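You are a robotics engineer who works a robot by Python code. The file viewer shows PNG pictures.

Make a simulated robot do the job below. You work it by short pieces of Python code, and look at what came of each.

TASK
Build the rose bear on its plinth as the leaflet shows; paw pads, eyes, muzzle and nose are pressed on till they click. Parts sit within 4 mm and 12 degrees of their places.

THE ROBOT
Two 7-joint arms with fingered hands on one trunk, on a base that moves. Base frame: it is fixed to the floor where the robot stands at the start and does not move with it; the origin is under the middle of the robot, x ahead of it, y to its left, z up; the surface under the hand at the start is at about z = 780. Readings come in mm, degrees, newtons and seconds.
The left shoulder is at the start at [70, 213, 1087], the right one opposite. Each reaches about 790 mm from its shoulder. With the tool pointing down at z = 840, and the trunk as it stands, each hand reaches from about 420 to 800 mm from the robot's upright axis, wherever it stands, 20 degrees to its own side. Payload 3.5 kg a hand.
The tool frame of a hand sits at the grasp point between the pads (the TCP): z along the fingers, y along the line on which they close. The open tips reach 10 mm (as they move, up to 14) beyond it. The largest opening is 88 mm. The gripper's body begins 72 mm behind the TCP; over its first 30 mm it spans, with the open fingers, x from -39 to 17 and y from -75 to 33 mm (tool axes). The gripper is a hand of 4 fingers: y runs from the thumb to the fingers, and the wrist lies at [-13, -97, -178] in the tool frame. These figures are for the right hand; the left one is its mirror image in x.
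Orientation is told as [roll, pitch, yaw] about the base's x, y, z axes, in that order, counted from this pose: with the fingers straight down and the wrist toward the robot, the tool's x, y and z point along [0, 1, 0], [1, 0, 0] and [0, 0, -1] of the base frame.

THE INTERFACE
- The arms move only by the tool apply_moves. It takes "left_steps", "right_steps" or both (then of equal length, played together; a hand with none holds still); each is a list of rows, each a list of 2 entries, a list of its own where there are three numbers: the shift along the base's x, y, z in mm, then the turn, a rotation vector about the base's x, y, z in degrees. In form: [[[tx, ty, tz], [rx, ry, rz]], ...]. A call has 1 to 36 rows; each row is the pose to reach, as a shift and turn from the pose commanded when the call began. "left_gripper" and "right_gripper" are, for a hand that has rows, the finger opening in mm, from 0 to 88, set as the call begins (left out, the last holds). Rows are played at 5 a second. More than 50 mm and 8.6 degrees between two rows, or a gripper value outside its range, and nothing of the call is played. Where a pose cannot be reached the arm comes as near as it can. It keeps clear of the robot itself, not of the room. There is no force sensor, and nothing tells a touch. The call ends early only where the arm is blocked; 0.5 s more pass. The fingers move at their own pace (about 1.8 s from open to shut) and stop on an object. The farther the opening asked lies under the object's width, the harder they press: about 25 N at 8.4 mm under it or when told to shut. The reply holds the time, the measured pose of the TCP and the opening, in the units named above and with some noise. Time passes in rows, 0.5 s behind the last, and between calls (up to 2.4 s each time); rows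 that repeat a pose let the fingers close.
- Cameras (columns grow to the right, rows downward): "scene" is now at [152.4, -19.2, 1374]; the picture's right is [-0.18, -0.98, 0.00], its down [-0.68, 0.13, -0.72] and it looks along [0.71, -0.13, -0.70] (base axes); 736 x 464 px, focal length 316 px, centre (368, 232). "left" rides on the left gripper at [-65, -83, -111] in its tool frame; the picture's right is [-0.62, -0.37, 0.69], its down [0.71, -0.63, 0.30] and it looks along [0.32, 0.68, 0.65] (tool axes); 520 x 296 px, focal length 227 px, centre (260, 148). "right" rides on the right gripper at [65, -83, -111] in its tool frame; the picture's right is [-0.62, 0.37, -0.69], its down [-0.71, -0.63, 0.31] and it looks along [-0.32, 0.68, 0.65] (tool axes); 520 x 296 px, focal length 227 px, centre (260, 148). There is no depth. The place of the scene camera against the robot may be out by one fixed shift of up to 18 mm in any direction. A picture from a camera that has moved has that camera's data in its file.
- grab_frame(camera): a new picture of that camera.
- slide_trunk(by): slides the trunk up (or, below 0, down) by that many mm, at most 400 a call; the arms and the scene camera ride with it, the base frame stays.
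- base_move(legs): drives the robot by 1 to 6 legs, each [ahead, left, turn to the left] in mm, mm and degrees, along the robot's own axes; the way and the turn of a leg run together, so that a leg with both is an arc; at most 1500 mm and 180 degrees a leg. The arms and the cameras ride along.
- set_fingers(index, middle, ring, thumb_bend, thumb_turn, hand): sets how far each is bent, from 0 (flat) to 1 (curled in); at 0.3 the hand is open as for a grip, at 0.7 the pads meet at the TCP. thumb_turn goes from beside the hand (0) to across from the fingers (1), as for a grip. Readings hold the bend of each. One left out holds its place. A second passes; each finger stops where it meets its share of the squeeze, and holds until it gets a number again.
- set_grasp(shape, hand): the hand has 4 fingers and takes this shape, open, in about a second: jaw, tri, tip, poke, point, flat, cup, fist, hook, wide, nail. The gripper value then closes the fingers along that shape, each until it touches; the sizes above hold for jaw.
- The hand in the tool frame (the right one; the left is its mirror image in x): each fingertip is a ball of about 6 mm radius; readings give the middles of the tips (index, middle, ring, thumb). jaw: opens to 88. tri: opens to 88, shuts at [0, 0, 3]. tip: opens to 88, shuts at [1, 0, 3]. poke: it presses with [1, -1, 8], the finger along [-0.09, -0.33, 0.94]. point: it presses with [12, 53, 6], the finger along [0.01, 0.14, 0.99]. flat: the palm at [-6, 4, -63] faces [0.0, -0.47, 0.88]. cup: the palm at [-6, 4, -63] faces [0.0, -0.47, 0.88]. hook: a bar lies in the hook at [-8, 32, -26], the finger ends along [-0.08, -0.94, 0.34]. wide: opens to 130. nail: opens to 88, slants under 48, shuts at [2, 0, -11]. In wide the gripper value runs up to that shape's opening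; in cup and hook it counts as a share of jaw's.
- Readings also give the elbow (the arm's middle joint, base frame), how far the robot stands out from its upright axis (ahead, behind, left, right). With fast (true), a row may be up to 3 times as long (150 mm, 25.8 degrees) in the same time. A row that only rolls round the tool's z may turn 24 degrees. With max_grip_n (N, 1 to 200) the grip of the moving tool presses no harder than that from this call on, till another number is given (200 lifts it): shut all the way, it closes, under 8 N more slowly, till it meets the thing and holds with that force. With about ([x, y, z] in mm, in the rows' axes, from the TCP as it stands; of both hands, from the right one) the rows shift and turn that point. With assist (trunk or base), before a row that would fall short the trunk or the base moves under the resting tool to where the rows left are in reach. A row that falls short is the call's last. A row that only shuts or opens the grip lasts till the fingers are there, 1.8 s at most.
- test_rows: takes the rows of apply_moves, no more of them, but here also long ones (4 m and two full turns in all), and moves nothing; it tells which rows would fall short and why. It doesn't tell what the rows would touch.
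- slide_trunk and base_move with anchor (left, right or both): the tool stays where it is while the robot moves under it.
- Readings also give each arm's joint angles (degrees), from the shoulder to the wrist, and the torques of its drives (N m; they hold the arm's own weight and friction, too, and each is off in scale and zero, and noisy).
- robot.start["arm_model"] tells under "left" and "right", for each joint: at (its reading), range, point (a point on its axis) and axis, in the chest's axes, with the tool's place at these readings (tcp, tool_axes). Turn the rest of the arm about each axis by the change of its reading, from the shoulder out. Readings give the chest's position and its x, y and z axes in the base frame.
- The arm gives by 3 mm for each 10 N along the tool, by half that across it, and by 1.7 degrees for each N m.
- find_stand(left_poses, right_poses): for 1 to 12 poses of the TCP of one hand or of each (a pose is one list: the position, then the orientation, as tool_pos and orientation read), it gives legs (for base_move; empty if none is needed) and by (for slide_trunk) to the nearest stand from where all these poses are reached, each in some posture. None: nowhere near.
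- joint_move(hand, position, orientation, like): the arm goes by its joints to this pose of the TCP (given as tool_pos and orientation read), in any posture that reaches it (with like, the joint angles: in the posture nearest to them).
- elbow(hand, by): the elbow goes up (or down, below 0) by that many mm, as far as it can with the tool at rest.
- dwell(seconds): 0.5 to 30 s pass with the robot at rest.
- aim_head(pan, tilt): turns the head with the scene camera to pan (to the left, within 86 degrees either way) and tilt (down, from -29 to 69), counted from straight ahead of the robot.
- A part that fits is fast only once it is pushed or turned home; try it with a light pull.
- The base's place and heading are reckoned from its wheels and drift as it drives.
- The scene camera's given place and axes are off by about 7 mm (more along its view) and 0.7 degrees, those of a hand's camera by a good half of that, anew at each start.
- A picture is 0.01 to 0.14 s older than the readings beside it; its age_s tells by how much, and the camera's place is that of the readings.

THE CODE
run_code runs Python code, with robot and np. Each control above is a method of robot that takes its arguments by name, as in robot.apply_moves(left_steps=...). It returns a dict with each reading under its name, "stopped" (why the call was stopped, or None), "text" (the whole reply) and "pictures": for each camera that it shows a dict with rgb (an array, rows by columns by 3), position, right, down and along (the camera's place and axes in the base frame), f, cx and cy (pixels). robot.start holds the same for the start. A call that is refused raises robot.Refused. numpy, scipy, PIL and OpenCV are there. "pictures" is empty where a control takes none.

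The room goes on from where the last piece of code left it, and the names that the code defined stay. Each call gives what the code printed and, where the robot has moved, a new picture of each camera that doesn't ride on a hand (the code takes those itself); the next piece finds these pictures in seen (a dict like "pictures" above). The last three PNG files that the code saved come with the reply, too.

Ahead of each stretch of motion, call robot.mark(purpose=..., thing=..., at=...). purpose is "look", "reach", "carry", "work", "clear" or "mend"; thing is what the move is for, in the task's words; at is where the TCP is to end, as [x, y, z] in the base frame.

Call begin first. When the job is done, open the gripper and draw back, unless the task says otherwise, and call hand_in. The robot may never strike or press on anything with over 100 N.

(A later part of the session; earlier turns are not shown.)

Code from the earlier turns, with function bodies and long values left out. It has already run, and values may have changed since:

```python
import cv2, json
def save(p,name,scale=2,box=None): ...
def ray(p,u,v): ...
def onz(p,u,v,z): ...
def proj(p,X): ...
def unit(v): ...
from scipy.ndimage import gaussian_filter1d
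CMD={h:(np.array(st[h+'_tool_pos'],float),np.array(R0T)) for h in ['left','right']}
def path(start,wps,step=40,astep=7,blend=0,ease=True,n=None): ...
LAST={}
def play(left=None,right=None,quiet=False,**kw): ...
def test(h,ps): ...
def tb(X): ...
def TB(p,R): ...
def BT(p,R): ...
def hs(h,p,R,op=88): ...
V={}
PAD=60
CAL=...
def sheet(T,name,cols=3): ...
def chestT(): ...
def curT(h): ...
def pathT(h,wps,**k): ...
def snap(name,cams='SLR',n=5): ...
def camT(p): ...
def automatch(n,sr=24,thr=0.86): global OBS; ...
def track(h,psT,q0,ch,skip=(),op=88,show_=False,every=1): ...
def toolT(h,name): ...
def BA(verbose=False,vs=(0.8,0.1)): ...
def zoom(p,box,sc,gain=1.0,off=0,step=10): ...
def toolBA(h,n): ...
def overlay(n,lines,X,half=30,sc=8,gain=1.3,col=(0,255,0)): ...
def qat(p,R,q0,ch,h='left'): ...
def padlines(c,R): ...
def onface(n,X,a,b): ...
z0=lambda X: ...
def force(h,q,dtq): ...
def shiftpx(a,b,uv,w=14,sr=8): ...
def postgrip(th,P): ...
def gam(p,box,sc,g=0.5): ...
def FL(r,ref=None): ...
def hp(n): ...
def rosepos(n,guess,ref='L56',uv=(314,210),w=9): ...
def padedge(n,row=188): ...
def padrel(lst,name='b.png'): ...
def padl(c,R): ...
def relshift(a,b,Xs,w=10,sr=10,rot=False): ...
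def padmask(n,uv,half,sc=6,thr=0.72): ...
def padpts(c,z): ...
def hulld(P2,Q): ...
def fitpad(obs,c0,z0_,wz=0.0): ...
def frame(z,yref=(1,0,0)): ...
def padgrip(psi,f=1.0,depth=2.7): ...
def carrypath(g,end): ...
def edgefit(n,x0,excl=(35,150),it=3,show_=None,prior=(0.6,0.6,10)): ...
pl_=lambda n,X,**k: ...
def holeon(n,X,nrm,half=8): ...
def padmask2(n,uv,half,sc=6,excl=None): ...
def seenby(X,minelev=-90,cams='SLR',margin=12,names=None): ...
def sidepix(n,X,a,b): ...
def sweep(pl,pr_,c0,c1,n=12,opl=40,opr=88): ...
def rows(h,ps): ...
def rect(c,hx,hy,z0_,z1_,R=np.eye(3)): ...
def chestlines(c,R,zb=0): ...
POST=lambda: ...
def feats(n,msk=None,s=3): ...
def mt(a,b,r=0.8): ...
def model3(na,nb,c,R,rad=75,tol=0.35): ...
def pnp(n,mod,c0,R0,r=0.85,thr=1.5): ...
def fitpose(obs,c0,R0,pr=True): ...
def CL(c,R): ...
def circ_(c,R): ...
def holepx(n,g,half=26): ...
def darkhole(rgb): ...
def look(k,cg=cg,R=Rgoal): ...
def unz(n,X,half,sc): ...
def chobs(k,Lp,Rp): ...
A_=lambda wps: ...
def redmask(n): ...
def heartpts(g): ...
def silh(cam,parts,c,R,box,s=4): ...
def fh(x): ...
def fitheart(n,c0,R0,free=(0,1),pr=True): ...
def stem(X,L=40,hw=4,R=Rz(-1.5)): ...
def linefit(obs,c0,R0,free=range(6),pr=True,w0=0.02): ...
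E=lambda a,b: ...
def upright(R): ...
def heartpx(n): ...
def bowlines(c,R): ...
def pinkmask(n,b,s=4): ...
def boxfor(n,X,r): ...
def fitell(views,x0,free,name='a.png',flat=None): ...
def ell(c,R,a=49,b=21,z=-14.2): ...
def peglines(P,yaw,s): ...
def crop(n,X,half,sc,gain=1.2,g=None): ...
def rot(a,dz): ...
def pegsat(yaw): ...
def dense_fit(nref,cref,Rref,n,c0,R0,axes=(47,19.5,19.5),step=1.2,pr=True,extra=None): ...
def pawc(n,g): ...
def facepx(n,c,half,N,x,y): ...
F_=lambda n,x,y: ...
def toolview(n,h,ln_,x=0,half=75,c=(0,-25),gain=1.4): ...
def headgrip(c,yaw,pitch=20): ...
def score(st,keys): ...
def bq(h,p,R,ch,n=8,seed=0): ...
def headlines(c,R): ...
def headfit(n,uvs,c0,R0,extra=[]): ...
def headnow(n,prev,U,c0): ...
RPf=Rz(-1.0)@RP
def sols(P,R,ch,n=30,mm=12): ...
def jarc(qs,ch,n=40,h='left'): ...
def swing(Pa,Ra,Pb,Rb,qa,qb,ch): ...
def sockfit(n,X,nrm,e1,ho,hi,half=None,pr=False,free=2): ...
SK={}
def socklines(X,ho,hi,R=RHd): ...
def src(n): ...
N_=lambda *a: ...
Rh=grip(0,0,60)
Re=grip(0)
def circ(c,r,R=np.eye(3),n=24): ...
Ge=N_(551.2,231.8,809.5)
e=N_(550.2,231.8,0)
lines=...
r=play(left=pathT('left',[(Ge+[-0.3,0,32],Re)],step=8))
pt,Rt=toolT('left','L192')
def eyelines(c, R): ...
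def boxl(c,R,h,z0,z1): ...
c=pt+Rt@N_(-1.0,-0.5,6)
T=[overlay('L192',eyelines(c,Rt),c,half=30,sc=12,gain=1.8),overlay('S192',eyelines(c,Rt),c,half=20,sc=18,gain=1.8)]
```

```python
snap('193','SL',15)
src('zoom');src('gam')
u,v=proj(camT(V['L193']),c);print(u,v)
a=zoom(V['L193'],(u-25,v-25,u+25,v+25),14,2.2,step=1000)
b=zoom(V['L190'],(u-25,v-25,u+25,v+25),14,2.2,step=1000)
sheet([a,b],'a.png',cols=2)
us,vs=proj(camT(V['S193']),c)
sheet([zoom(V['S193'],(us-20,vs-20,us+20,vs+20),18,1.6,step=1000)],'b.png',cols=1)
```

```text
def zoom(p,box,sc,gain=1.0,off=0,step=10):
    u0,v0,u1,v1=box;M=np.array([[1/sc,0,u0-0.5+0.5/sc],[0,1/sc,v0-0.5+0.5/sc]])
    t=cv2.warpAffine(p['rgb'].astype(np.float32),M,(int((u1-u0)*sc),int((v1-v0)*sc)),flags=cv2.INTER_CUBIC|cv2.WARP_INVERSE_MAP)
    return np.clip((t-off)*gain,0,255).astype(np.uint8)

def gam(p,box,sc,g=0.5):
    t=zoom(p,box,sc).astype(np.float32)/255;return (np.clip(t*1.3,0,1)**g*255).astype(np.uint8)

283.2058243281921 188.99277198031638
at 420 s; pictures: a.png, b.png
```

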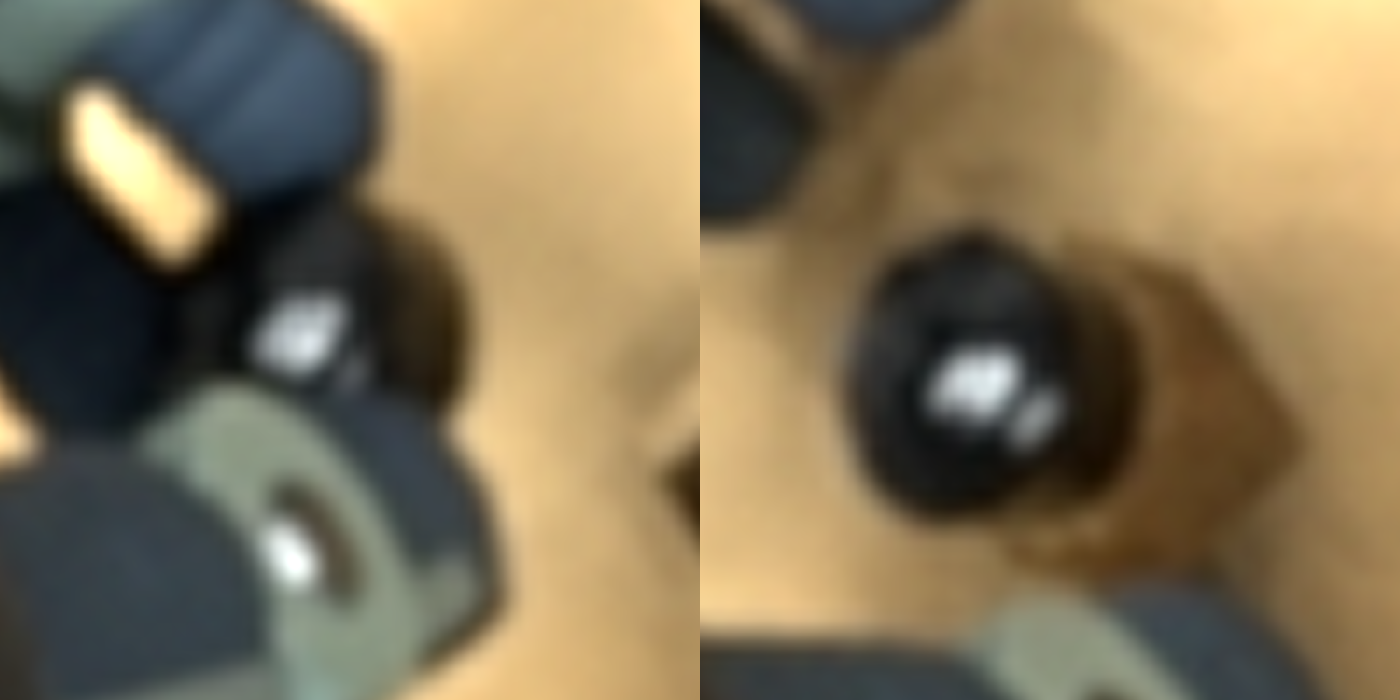

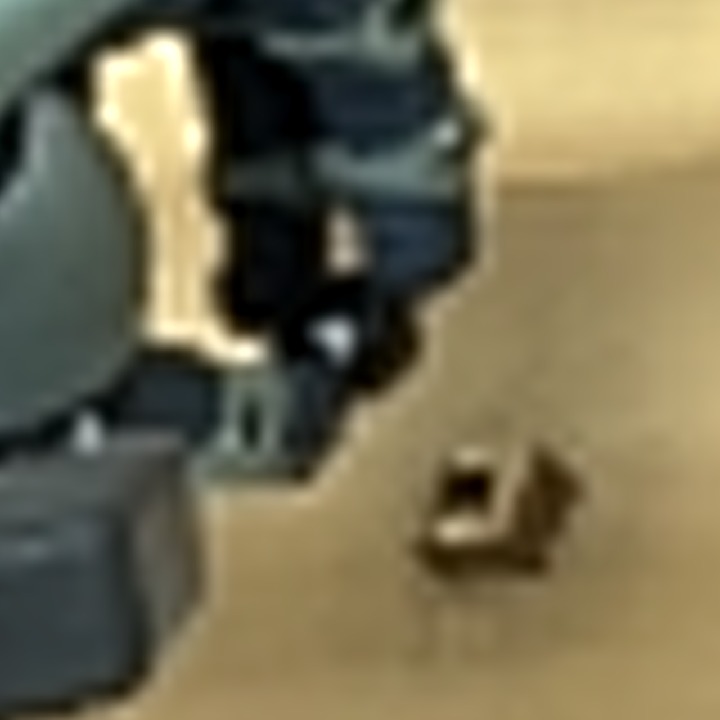

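```python
t=zoom(V['L193'],(u-25,v-25,u+25,v+25),14,1.6).astype(np.float32)
ratio=(t[...,2]+4)/(t[...,0]+4)
im=np.clip((ratio-0.35)/0.5*255,0,255).astype(np.uint8)
sheet([cv2.cvtColor(im,cv2.COLOR_GRAY2RGB)],'a.png',cols=1)
# leaflet step 9 in T
Xl=onz(camT(V['S189']),410,217,880);print(Xl)
def leafpt(view,u,v):
    o,d=ray(camT(V[view]),u,v);n=unit([260,0,-152]);return o+d*((N_(779,0,780)-o)@n)/(d@n)
Xl=leafpt('S189',410,217);print(Xl)
L=seenby(Xl);print(L[:12])
```

```text
[ 861.81 -370.88  880.  ]
[ 845.87 -366.52  894.38]
[('L24', 206, 13, -17), ('L23', 213, 14, -15), ('L22', 219, 19, -15), ('L16', 290, 14, -2), ('L144', 291, 19, -6), ('L21', 299, 38, -24), ('L141', 308, 27, -5), ('L142', 308, 27, -5), ('L143', 315, 29, -6), ('L145', 317, 27, -14), ('L167', 330, 18, -34), ('L140', 332, 34, -6)]
at 420 s; pictures: a.png
```

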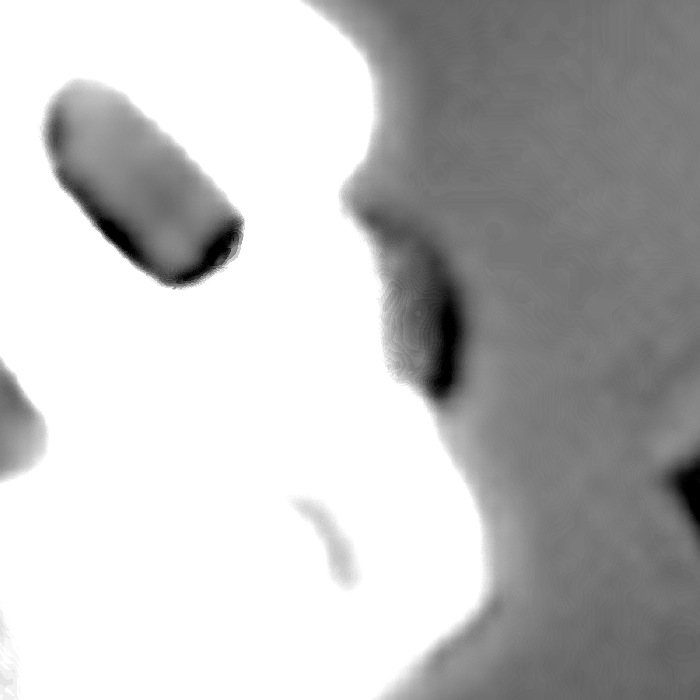

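```python
def leafrect(view,X,hw,hh,sc):
    cam=camT(V[view]);e1_=N_(0,-1,0);e2_=-unit([152,0,260])
    a,b=np.meshgrid(np.arange(-hw,hw,1/sc),np.arange(-hh,hh,1/sc))
    P=X+a[...,None]*e1_+b[...,None]*e2_
    uv=proj(cam,P.reshape(-1,3)).reshape(*a.shape,2).astype(np.float32)-0.5
    t=cv2.remap(V[view]['rgb'].astype(np.float32),uv[...,0],uv[...,1],cv2.INTER_CUBIC)
    t=np.clip(t*1.5,0,255).astype(np.uint8);cv2.putText(t,view,(3,15),cv2.FONT_HERSHEY_SIMPLEX,0.55,(255,255,0),1);return t
sheet([leafrect(n,Xl+[0,-35,0],80,45,5) for n in ['L24','L23','L22','L16']],'a.png',cols=2)
```

```text
at 420 s; pictures: a.png
```

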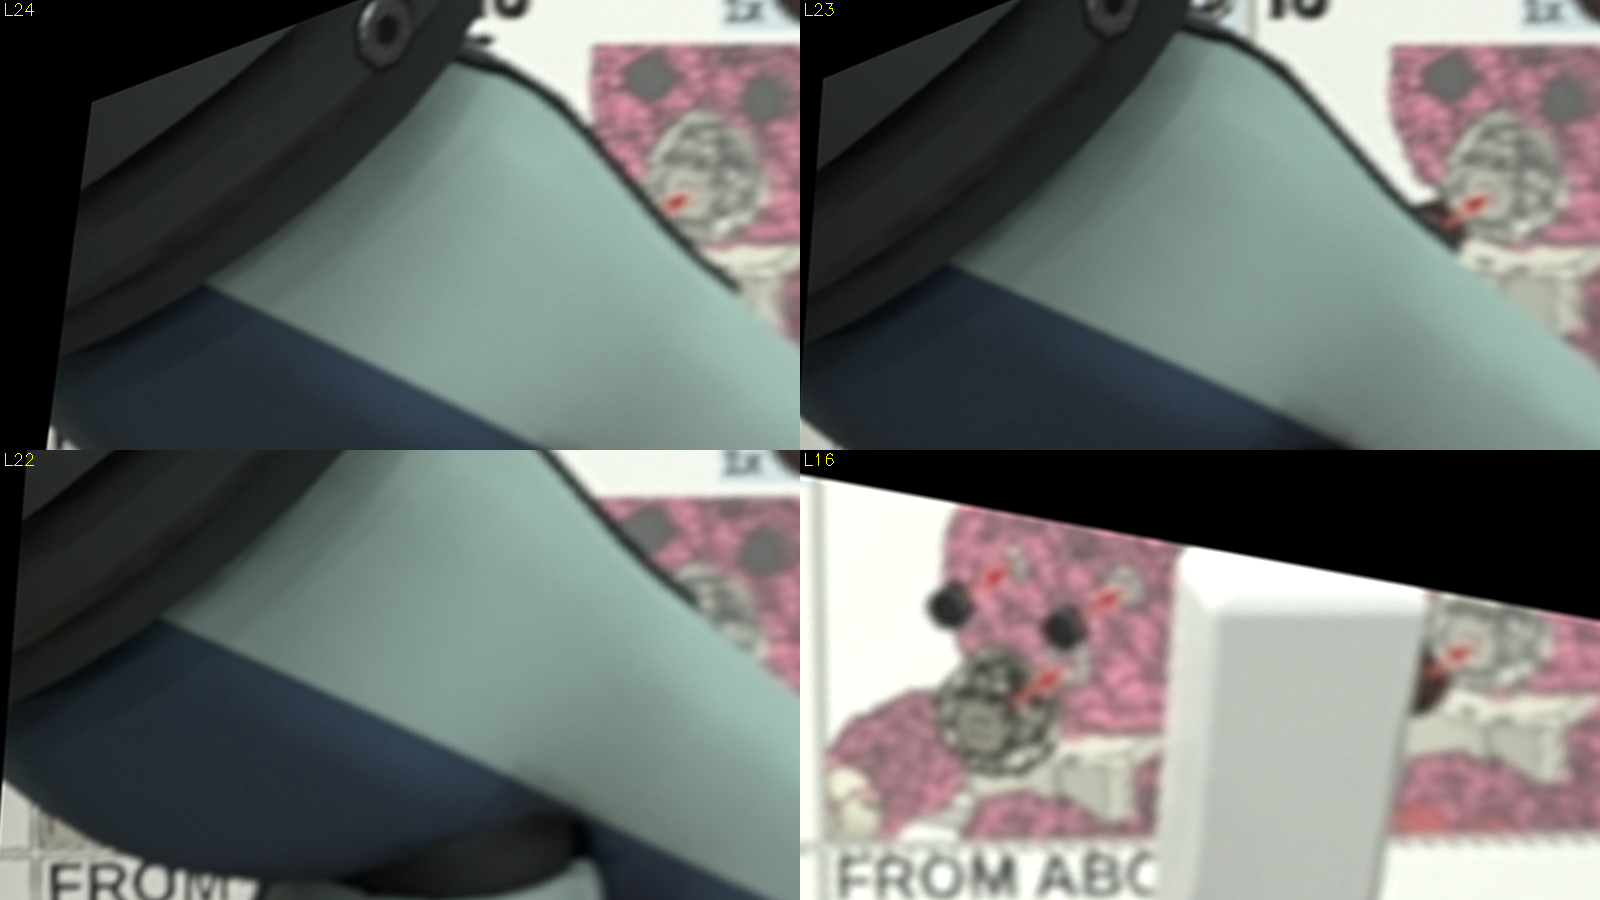

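```python
print(PAD if not hasattr(PAD,'shape') else PAD.shape)
ch=chestT();print(ch[0],RPf.round(2))
from scipy.spatial.transform import Rotation as Rot, Slerp
def sl(Ra,Rb,f): return Slerp([0,1],Rot.from_matrix([Ra,Rb]))([f]).as_matrix()[0]
Pi=N_(570,-391.5,977)
qI=sols(Pi,RPf,ch)
print(qI)
q0=np.array(LAST['left_joint angles'])
```

```text
60
[  60.58 -151.53 1189.2 ] [[ 0.   -0.02  1.  ]
 [-0.   -1.   -0.02]
 [ 1.    0.   -0.  ]]
[array([ 92.88,   6.17,  54.98, 104.46,  67.21,  95.46, -78.52]), array([ 34.67,  18.88, 102.51, 104.62, -66.11,  36.7 , 100.81]), array([ 105.05,    1.34,   29.82,  109.51,   -8.11,   92.41, -127.26]), array([ 22.56,  13.76, 118.78, 106.24, -54.55,  30.16,  93.22]), array([ 103.23,    3.85,   36.95,  109.39,   13.07,   92.47, -113.74]), array([ 105.31,    0.53,   27.94,  109.38,  -13.75,   92.48, -130.86]), array([ 23.08,  14.06, 118.08, 106.17, -55.1 ,  30.43,  93.58]), array([ 104.5 ,    2.42,   32.58,  109.58,    0.15,   92.38, -121.98]), array([ 17.7 ,  10.48, 125.51, 106.88, -49.16,  27.63,  89.67])]
at 420 s; pictures: none, as the robot has not moved
```

```python
def mk(wl,**k): return pathT('left',[(p,sl(Re,RPf,f)) for p,f in wl],**k)
cands={
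'A':[((590,150,885),0.05),((660,0,925),0.2),((650,-125,945),0.45),((600,-220,962),0.72),((555,-310,975),0.93),(Pi,1)],
'B':[((580,150,885),0.05),((620,0,930),0.25),((610,-125,955),0.5),((575,-230,970),0.78),((550,-320,977),0.96),(Pi,1)],
'C':[((570,150,885),0.1),((580,0,930),0.35),((570,-125,955),0.6),((550,-230,970),0.85),((545,-320,977),1),(Pi,1)],
}
for k,wl in cands.items():
    ps=mk(wl,step=40,astep=7,blend=1.2)
    print(k,len(ps),test('left',ps))
    q,m=track('left',[BT(*p) for p in ps],q0,ch,op=14,show_=(k=='A'),every=2);print(q.round(),m)
```

```text
A 23 left hand would fall short: row 14, 15, 16, 17, 18, 19, 20, 21, 22, 23 (row 14: joint 2, 5 at its end (1 is at the shoulder); short by 8.0 mm and 3.0 degrees; another posture of the arm reaches the last pose; with assist the robot looks for a place from which the rows are in reach)
left fingertips at the last pose, as now bent (base frame): [[519.0, -466.0, 970.0], [519.0, -462.0, 985.0], [463.0, -444.0, 998.0], [521.0, -445.0, 977.0]]
0 [559. 214. 851.] [139.  54. -66. 113. -48.  23. -48.] 0.0 [('front', 28), ('muz', 49)] [('front', 182)] 256
2 [590. 149. 881.] [134.  40. -58. 122. -45.  32. -43.] 0.0 [('muz', 50), ('crown', 55)] [('muz', 188)] 242
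4 [622.  80. 903.] [133.  27. -46. 127. -34.  41. -35.] 0.0 [('crown', 75), ('front', 96)] [('muz', 205)] 224
6 [649.  13. 920.] [138.  27. -26. 128.  -5.  48. -27.] 0.0 [('table', 123), ('front', 131)] [('front', 216)] 215
8 [655. -48. 933.] [134.  29.  -3. 129.  27.  57. -18.] 0.0 [('tray', 123), ('table', 134)] [('front', 228)] 220
10 [ 650. -104.  942.] [122.  10.   9. 129.  61.  61.  16.] 0.0 [('tray', 119), ('table', 143)] [('table', 220)] 189
12 [ 635. -151.  950.] [112. -16.   3. 128.  79.  55.  47.] 0.0 [('head', 107), ('armL', 108)] [('armL', 204)] 131
14 [ 615. -192.  957.] [112. -22.   6. 125.  83.  53.  38.] 13.8 [('head', 76), ('armL', 78)] [('armL', 192)] 114
16 [ 592. -236.  964.] [115. -22.  13. 122.  83.  55.  20.] 30.4 [('head', 58), ('armL', 60)] [('armL', 185)] 110
18 [ 570. -286.  971.] [115. -22.  19. 117.  83.  60.   2.] 40.0 [('head', 48), ('armL', 58)] [('head', 179)] 107
20 [ 565. -349.  976.] [111. -22.  24. 107.  83.  66. -17.] 33.3 [('head', 27), ('collar', 39)] [('head', 162)] 109
22 [ 570. -392.  977.] [106. -22.  27.  99.  83.  70. -28.] 19.4 [('head', 23), ('collar', 41)] [('collar', 150)] 112
[106. -22.  27.  99.  83.  70. -28.] [-40.   1.  23. 150. 107.]
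B 23 left hand would fall short: row 12, 13, 14, 15, 16, 17, 18, 19, 20, 21, 22, 23 (row 12: the arm would meet the robot's body; short by 16.0 mm and 4.0 degrees; another posture of the arm reaches the last pose; with assist the robot looks for a place from which the rows are in reach)
left fingertips at the last pose, as now bent (base frame): [[519.0, -466.0, 970.0], [519.0, -462.0, 985.0], [463.0, -444.0, 998.0], [521.0, -445.0, 977.0]]
[106. -22.  27.  99.  83.  70. -28.] [-44.   1.  23. 150. 106.]
C 22 left hand would fall short: row 8, 9, 10, 11, 12, 13, 14, 15, 16, 17, 18, 19, 20, 21, 22 (row 8: joint 4 at its end (1 is at the shoulder); short by 32.0 mm and 7.0 degrees; another posture of the arm reaches the last pose; with assist the robot looks for a place from which the rows are in reach)
left fingertips at the last pose, as now bent (base frame): [[519.0, -466.0, 970.0], [519.0, -462.0, 985.0], [463.0, -444.0, 998.0], [521.0, -445.0, 977.0]]
[ 104.    3.   35.  110.    8.   92. -117.] [-48.   1.  23. 154. 121.]
at 420 s; pictures: scene
```

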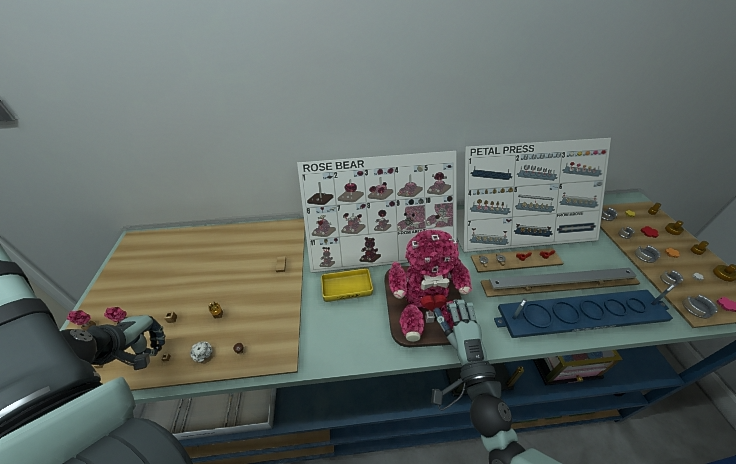

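```python
qF=np.array([104.5,2.4,32.6,109.6,0,92.4,-122])
def arc_test(qs,n=22,show=True,op=14,tail=[]):
    P=jarc(qs,ch,12)
    off=curT('left')[0]-P[0][0]
    wps=[(p+off*(1-i/11),R) for i,(p,R) in enumerate(P)][1:]
    if tail: wps=wps[:-1]+tail
    ps=pathT('left',wps,step=42,astep=7.5,blend=0.7)
    print(len(ps),test('left',ps).split('\n')[0])
    q,m=track('left',[BT(*p) for p in ps],qs[0],ch,op=op,show_=show,every=2);print(q.round(),m)
    return ps
qa=qat(*curT('left'),q0,ch)
qb=qat(N_(545,-340,980),RPf,qF,ch);qc=qat(Pi,RPf,qF,ch)
print(qa.round(),qb.round(),qc.round())
ps=arc_test([qa,qb,qc],tail=[(Pi,RPf)])
```

```text
[148.  59. -71. 111. -43.  19. -50.] [ 108.    2.   27.  122.   -1.  102. -117.] [ 105.    2.   33.  110.    0.   92. -122.]
25 every row is in reach
0 [565. 230. 851.] [138.  55. -67. 111. -48.  24. -49.] 0.0 [('front', 27), ('table', 55)] [('front', 180)] 257
2 [616. 224. 884.] [129.  45. -61. 113. -49.  38. -48.] 0.0 [('front', 76), ('crown', 83)] [('muz', 181)] 250
4 [663. 207. 919.] [129.  38. -56. 115. -42.  49. -51.] 0.0 [('crown', 97), ('table', 121)] [('muz', 180)] 242
6 [703. 171. 957.] [124.  26. -51. 116. -33.  60. -45.] 0.0 [('crown', 122), ('muz', 134)] [('muz', 187)] 227
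8 [732. 118. 992.] [131.  27. -39. 118. -21.  68. -57.] 0.0 [('front', 141), ('crown', 153)] [('muz', 199)] 223
10 [ 747.   49. 1019.] [133.  29. -29. 119. -29.  77. -84.] 0.0 [('front', 151), ('table', 165)] [('front', 201)] 225
12 [ 744.  -28. 1034.] [130.  22. -16. 120.  -6.  85. -75.] 0.0 [('leaflet', 151), ('table', 161)] [('front', 208)] 213
14 [ 725. -105. 1037.] [126.  20.  -4. 121.   4.  92. -80.] 0.0 [('tray', 147), ('table', 153)] [('armL', 204)] 208
16 [ 693. -177. 1030.] [122.  15.   5. 121.   5.  97. -88.] 0.0 [('head', 85), ('armL', 122)] [('armL', 173)] 201
18 [ 649. -242. 1015.] [117.  11.  14. 122.   7. 100. -97.] 0.0 [('head', 38), ('post', 89)] [('armL', 162)] 193
20 [ 596. -298.  997.] [ 112.    7.   22.  122.    7.  101. -106.] 0.0 [('head', 27), ('collar', 60)] [('table', 172)] 174
22 [ 558. -353.  981.] [ 106.    4.   31.  118.    6.   99. -115.] 0.0 [('head', 35), ('collar', 46)] [('padL', 172)] 154
24 [ 570. -392.  977.] [ 104.    3.   35.  110.    6.   92. -118.] 0.0 [('head', 23), ('collar', 41)] [('padL', 154)] 178
[ 104.    3.   35.  110.    6.   92. -118.] [ -0.  14.  23. 154. 154.]
at 420 s; pictures: scene
```

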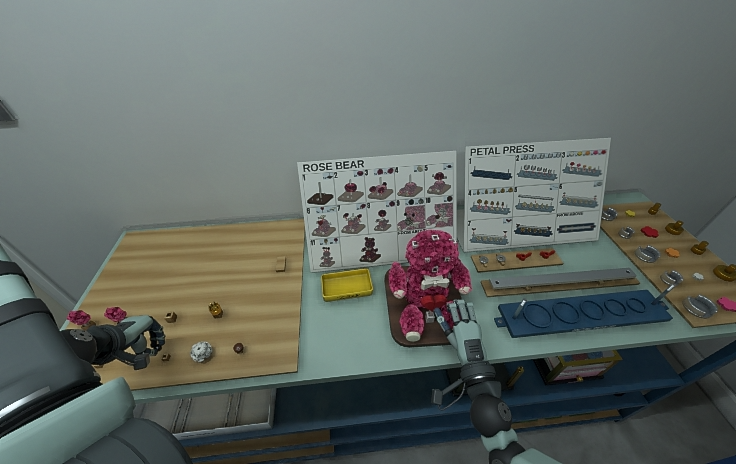

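```python
HK=np.array([[6.7,29,-14,8],[-9,32,-8,8],[-24,28,-12,8],[41,41,-35,9],[5,52,-25,11],[-9,54,-22,11],[-24,52,-25,11],[5,45,-55,14],[-26,45,-55,14],[38,20,-55,13],[25,-10,-75,18],[-10,0,-85,33],[-10,-40,-100,38],[-13,-64,-134,45],[-13,-97,-178,50],[68,-90,-118,20]],float)
def gapLR(pl,pr_,opl=14):
    Cl,rl=hs('left',*pl,opl);Cr=pr_[0]+HK[:,:3]@pr_[1].T
    return (np.linalg.norm(Cl[:,None]-Cr[None],axis=2)-rl[:,None]-HK[None,:,3]).min()
def tight(qa,qb,Pend,Rend,k=0.3,dz=0.6,start=None,show=True,op=14,step=42):
    P=jarc([qa,qb],ch,11);st=start or curT('left')
    A0,B0=P[0][0],P[-1][0];off=st[0]-A0;wps=[]
    for i,(p,R) in enumerate(P):
        f=i/10;s=(p[1]-A0[1])/(B0[1]-A0[1]);ln_=A0+(B0-A0)*s
        q=p+(ln_-p)*N_(k,0,dz)+off*(1-f)
        if i: wps.append((q,R))
    wps+=[(Pend,Rend)]
    ps=[TB(*q) for q in path(st,wps,step=step,astep=7.5,blend=0.8)]
    return ps
for k,dz in[(0.25,0.5),(0.35,0.5),(0.45,0.3),(0.3,0.7)]:
    ps=tight(qa,qb,Pi,RPf,k,dz)
    print(k,dz,len(ps),test('left',ps).split('\n')[0])
    q,m=track('left',[BT(*p) for p in ps],qa,ch,op=14,show_=(k==0.35),every=2);print(q.round(),m,min(gapLR(BT(*p),(N_(556,-408,817),Rh)) for p in ps))
```

```text
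0.25 0.5 22 every row is in reach
[ 104.    3.   35.  110.    7.   92. -118.] [ -0.  16.  22. 154. 154.] 62.09320100339855
0.35 0.5 22 every row is in reach
0 [560. 227. 845.] [138.  56. -66. 111. -48.  24. -50.] 0.0 [('front', 22), ('table', 49)] [('front', 177)] 258
2 [594. 205. 859.] [131.  50. -59. 114. -51.  35. -60.] 0.0 [('front', 44), ('muz', 55)] [('muz', 167)] 255
4 [623. 169. 874.] [129.  46. -52. 118. -50.  45. -72.] 0.0 [('crown', 37), ('muz', 65)] [('muz', 158)] 251
6 [647. 117. 891.] [129.  44. -42. 122. -49.  54. -90.] 0.0 [('crown', 48), ('muz', 88)] [('muz', 160)] 250
8 [661.  52. 907.] [ 130.   53.  -27.  125.  -52.   61. -121.] 0.0 [('crown', 94), ('front', 102)] [('front', 164)] 258
10 [665. -24. 922.] [ 111.   57.   -2.  125.  -76.   66. -165.] 0.0 [('table', 109), ('front', 121)] [('front', 167)] 261
12 [ 657. -102.  936.] [ 106.    0.  -31.  125.  -81.   89. -122.] 0.0 [('table', 105), ('tray', 112)] [('table', 174)] 185
14 [ 637. -179.  949.] [ 111.   -1.  -14.  125.  -58.   93. -122.] 0.0 [('armL', 60), ('head', 78)] [('table', 170)] 176
16 [ 606. -251.  961.] [ 113.    1.    3.  124.  -35.   97. -121.] 0.0 [('head', 42), ('armL', 45)] [('table', 170)] 175
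18 [ 566. -318.  974.] [ 110.    2.   20.  122.  -12.  100. -120.] 0.0 [('head', 35), ('collar', 48)] [('table', 176)] 151
20 [ 565. -379.  977.] [ 104.    4.   35.  112.    8.   94. -116.] 0.0 [('head', 28), ('collar', 41)] [('padL', 160)] 170
21 [ 570. -392.  977.] [ 104.    3.   35.  110.    8.   92. -117.] 0.0 [('head', 23), ('collar', 41)] [('padL', 154)] 179
[ 104.    3.   35.  110.    8.   92. -117.] [ -5.   1.  22. 154. 151.] 62.09320100339855
0.45 0.3 22 left hand would fall short: row 11, 12, 13, 14, 15, 16, 17, 18, 19, 20, 21, 22 (row 11: joint 5, 7 at its end (1 is at the shoulder); short by 9.0 mm and 2.0 degrees; another posture of the arm reaches the last pose; with assist the robot looks for a place from which the rows are in reach)
[ 104.    3.   35.  110.    7.   92. -118.] [-12.   1.  23. 154. 149.] 62.09320100339855
0.3 0.7 22 every row is in reach
[ 104.    3.   35.  110.    9.   92. -117.] [ -2.   1.  21. 148. 153.] 62.09320100339855
at 420 s; pictures: scene
```

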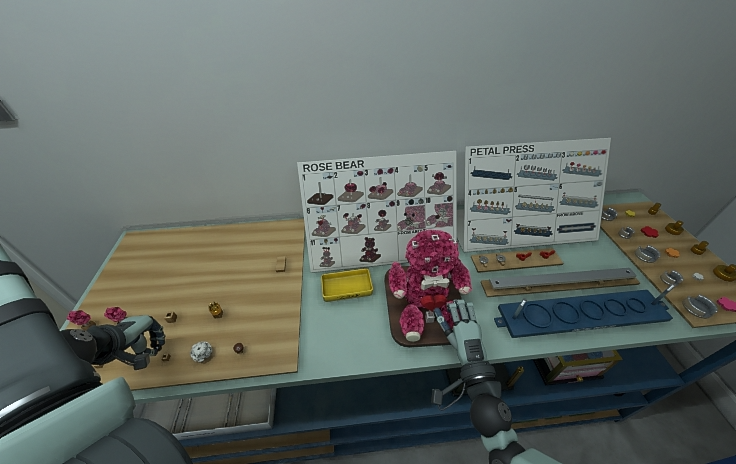

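```python
Pi=N_(578,-391.5,977)
ps=tight(qa,qb,Pi,RPf,0.25,0.45)
print(len(ps),test('left',ps).split('\n')[0])
tqR0=np.array(LAST['right_joint torques'])
psR=[CMD['right']]*(len(ps)-6)+pathT('right',[(N_(556,-408,822),Rh)],n=6)
robot.mark(purpose='carry',thing='eye',at=tb(Pi).round().tolist())
r=play(left=ps,right=psR)
print(r['left_fingertips'],r['right_fingertips'])
snap('194','SLR',7)
for c_ in 'LR': save(V[c_+'194'],c_+'194.png',scale=2)
```

```text
22 every row is in reach
left pos [ 525.8 -457.   977.5] rpy [90.2, -0.1, -98.0] err [ 0.51 -0.41  0.5 ] [-0.13 -0.18 -0.21] open 6.9 
  q [106.2, -4.2, 17.7, 108.0, -40.7, 92.9, -146.5] elb [431.9, -233.4, 1245.3] tq [12.72, 1.92, 2.01, -1.07, -0.52, 0.31, 0.03]
right pos [ 501.8 -470.1  820.2] rpy [0.3, -60.2, -6.8] err [ 0.3   0.28 -1.8 ] [ 0.12 -0.22  0.25] open 40.1 
  q [43.8, 15.0, 71.6, 64.4, -60.4, 8.5, -119.0] elb [85.9, -529.7, 971.8] tq [9.42, -1.7, 3.88, 2.62, -1.3, -0.23, -0.01]
  t 425.7 chest [39.4, -159.7, 1189.1] base [39.6, -160.2, -37.8]
[[-8.1, 9.3, 3.2], [7.6, 5.7, 3.1], [20.7, -2.6, -55.3], [0.9, -10.7, 2.2]] [[6.7, 29.1, -13.9], [-9.2, 31.1, -8.0], [-24.2, 26.2, -12.7], [41.1, 41.1, -34.7]]
at 426 s; pictures: scene, L194.png, R194.png
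```

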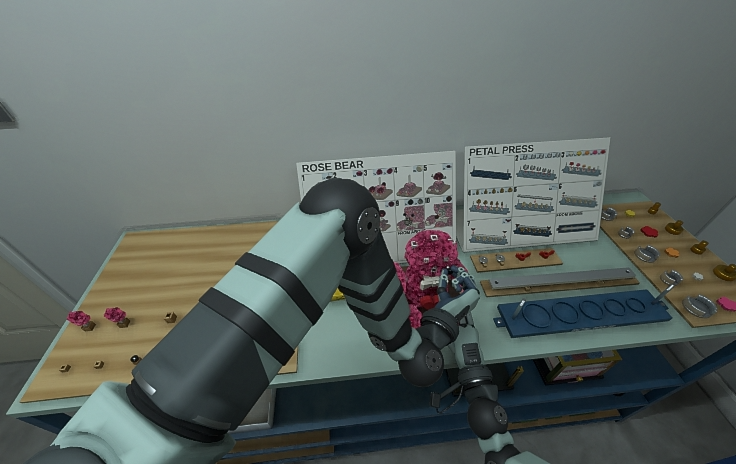

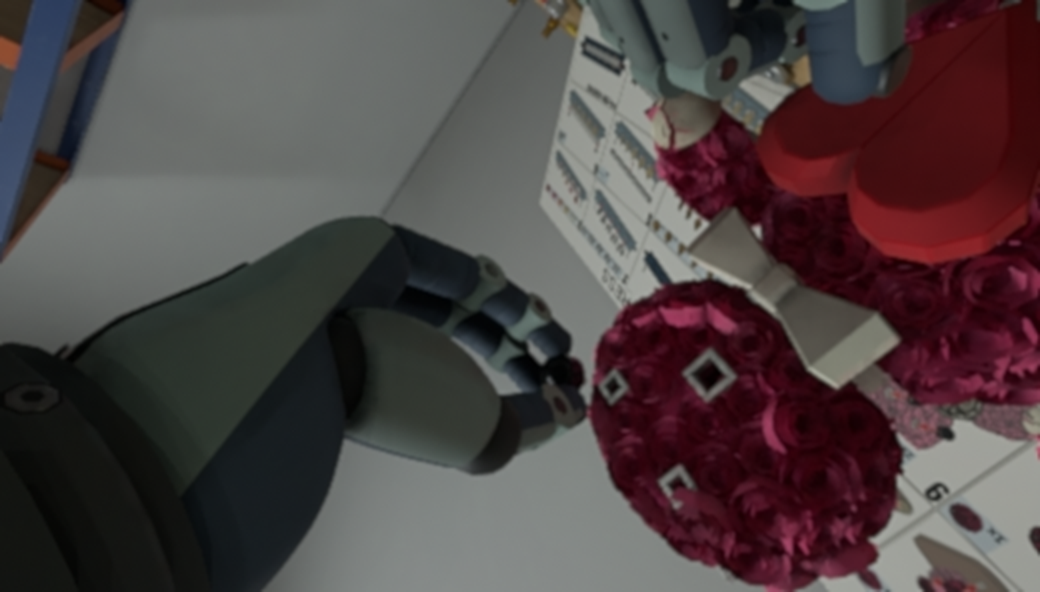

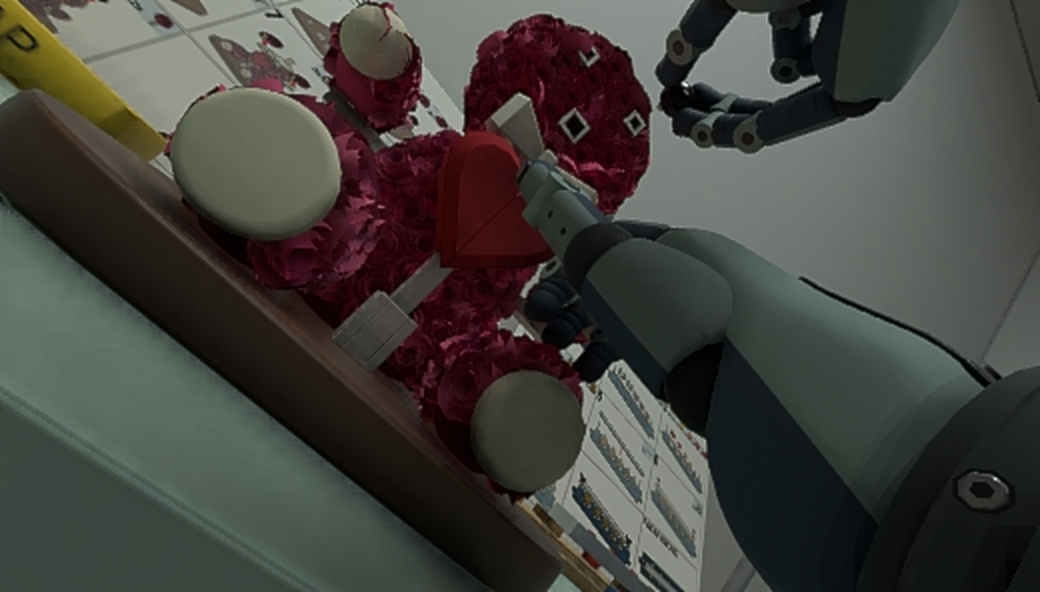

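```python
for n in ['S194','R194','L194']:
    automatch(n)
BA()
print([CAL['view'].get(n) for n in ['L194','R194']])
pt,Rt=toolBA('left','L194');print(pt,Rt.round(3))
c=pt+Rt@N_(-1.5,-0.7,6)
T=[]
for n,h,s in [('L194',25,14),('R194',25,14)]:
    u,v=proj(camT(V[n]),(c+SK['eyeR'])/2);T.append(gam(V[n],(u-h,v-h,u+h,v+h),s,0.5))
sheet(T,'a.png',cols=2)
lines=circ(c,7,Rt)+circ(c-5.5*Rt[:,2],7,Rt)+boxl(c,Rt,2.2,0,8)+socklines(SK['eyeR'],4.8,2.5)
sheet([overlay(n,lines,(c+SK['eyeR'])/2,half=25,sc=14,gain=2.2) for n in ['L194','R194']],'b.png',cols=2)
```

```text
S194 112 111 shift px [ 0.28 -0.32]
R194 12 10 shift px [0.4  0.99]
L194 12 11 shift px [ 2.1  -1.05]
[array([ 0.52, -0.23,  1.39, -0.04, -0.12, -0.  ]), array([-0.3 ,  0.62,  0.13, -0.  , -0.04,  0.07])]
[ 577.79 -390.61  978.1 ] [[-0.01 -0.02  1.  ]
 [ 0.   -1.   -0.02]
 [ 1.    0.    0.01]]
at 426 s; pictures: a.png, b.png
```

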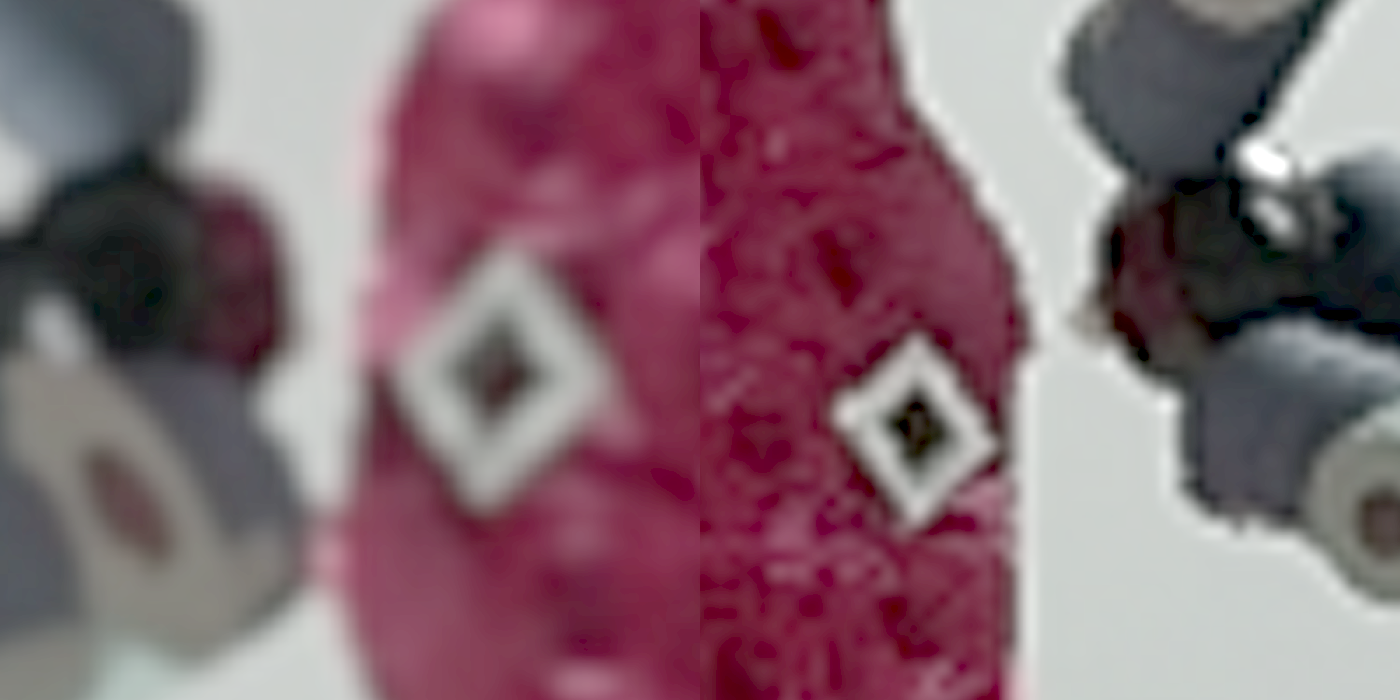

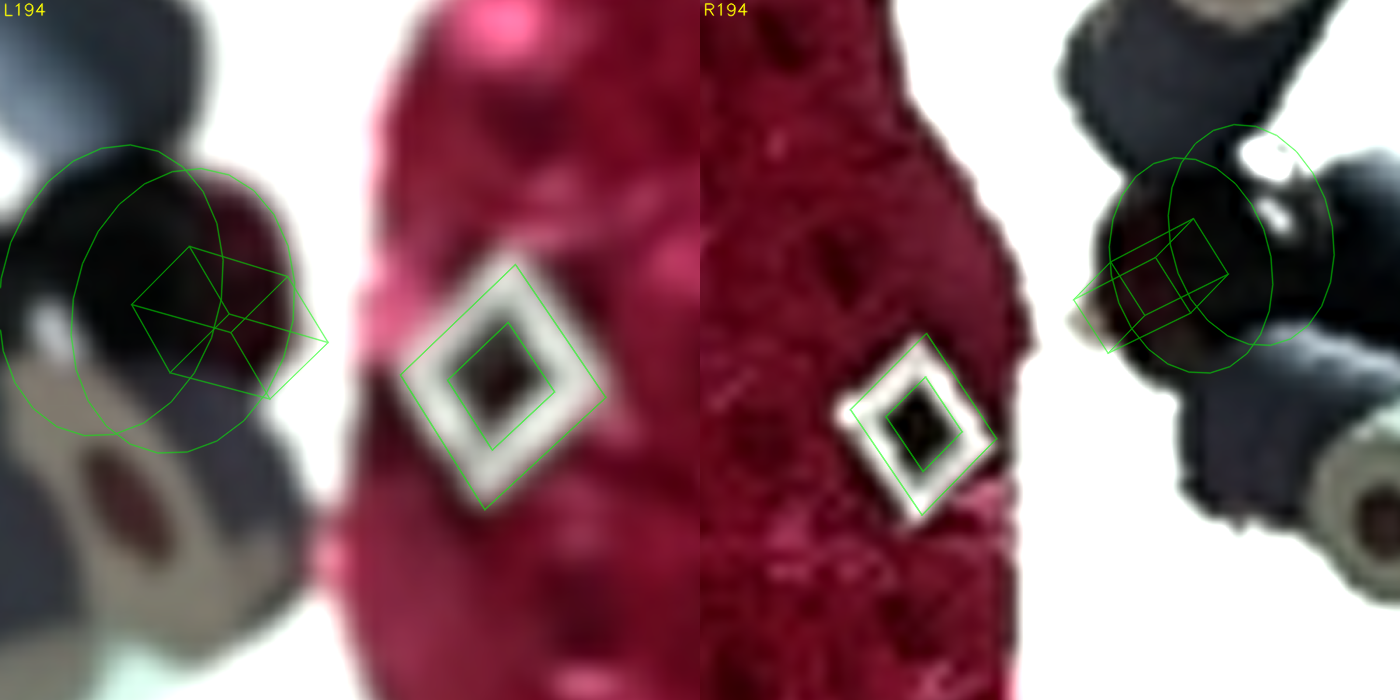

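```python
T=[]
for n,X in [('L190',(550.3,231.7,805)),('L171',(549.2,230.8,805)),('L170',(549.2,230.8,805)),('L171',(549.2,291.6,805)),('L169',(549.2,230.8,805)),('L148',(549.2,230.8,805)),('L41',(549.2,230.8,805)),('L189',(549.2,232.3,805))]:
    cam=camT(V[n]);u,v=proj(cam,X);d=np.linalg.norm(cam['position']-N_(*X));h=227*14/((N_(*X)-cam['position'])@cam['along'])
    t=gam(V[n],(u-h,v-h,u+h,v+h),200/h,0.55);t=cv2.resize(t,(400,400));cv2.putText(t,n,(3,15),0,0.55,(255,255,0),1);T.append(t)
sheet(T,'a.png',cols=4)
```

```text
at 426 s; pictures: a.png
```

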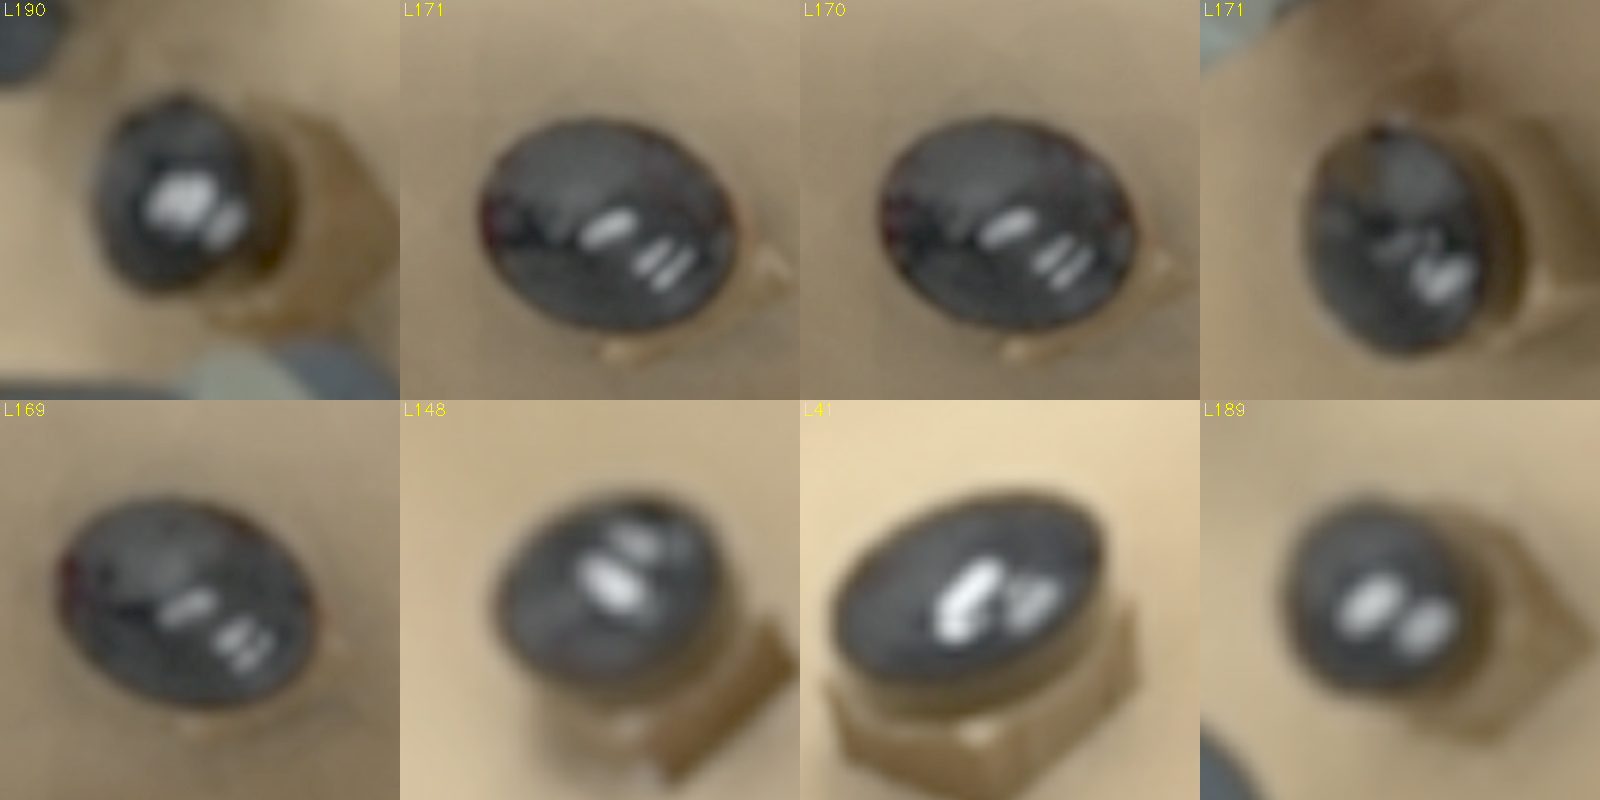

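```python
from scipy.ndimage import map_coordinates
from scipy.optimize import least_squares
def lum(n): return V[n]['rgb'].astype(float).mean(2)
def samp(I,P): return map_coordinates(I,[P[...,1]-0.5,P[...,0]-0.5],order=3,mode='nearest')
def edgepts(n,ctr,angs,r0,r1,I=None,sign=1):
    I=lum(n) if I is None else I;out=[]
    for a in np.radians(angs):
        d=N_(np.cos(a),np.sin(a));s=np.arange(r0,r1,0.05);P=np.array(ctr)+s[:,None]*d;p=samp(I,P)
        g=np.gradient(gaussian_filter1d(p,6))*sign;k=np.argmax(g);out.append(P[k])
    return np.array(out)
def showpts(n,P,ctr,h=16,sc=22,polys=[],g=0.5):
    box=(ctr[0]-h,ctr[1]-h,ctr[0]+h,ctr[1]+h);t=gam(V[n],box,sc,g).copy()
    for p in P: cv2.circle(t,tuple(((p-box[:2])*sc).astype(int)),2,(255,255,0),-1)
    for Q in polys: cv2.polylines(t,[(((Q-box[:2])*sc)*16).astype(np.int32)],True,(0,255,0),1,cv2.LINE_AA,4)
    cv2.putText(t,n,(3,15),0,0.55,(255,255,0),1);return t
cL=proj(camT(V['L194']),c);cR=proj(camT(V['R194']),c);print(cL,cR)
eL=edgepts('L194',cL,np.arange(-78,35,6),5.5,12)
eR=edgepts('R194',cR+[0,0.7],np.r_[np.arange(105,138,6),np.arange(172,240,6)],4.5,10)
e3=edgepts('L193',cL,np.arange(-75,35,6),5.5,12)
e0=edgepts('L190',cL+[-1,1],np.r_[np.arange(-50,70,8)],5,11)
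sheet([showpts('L194',eL,cL),showpts('R194',eR,cR),showpts('L193',e3,cL),showpts('L190',e0,cL)],'a.png',cols=2)
```

```text
[283.77 188.62] [337.19  49.7 ]
at 426 s; pictures: a.png
```

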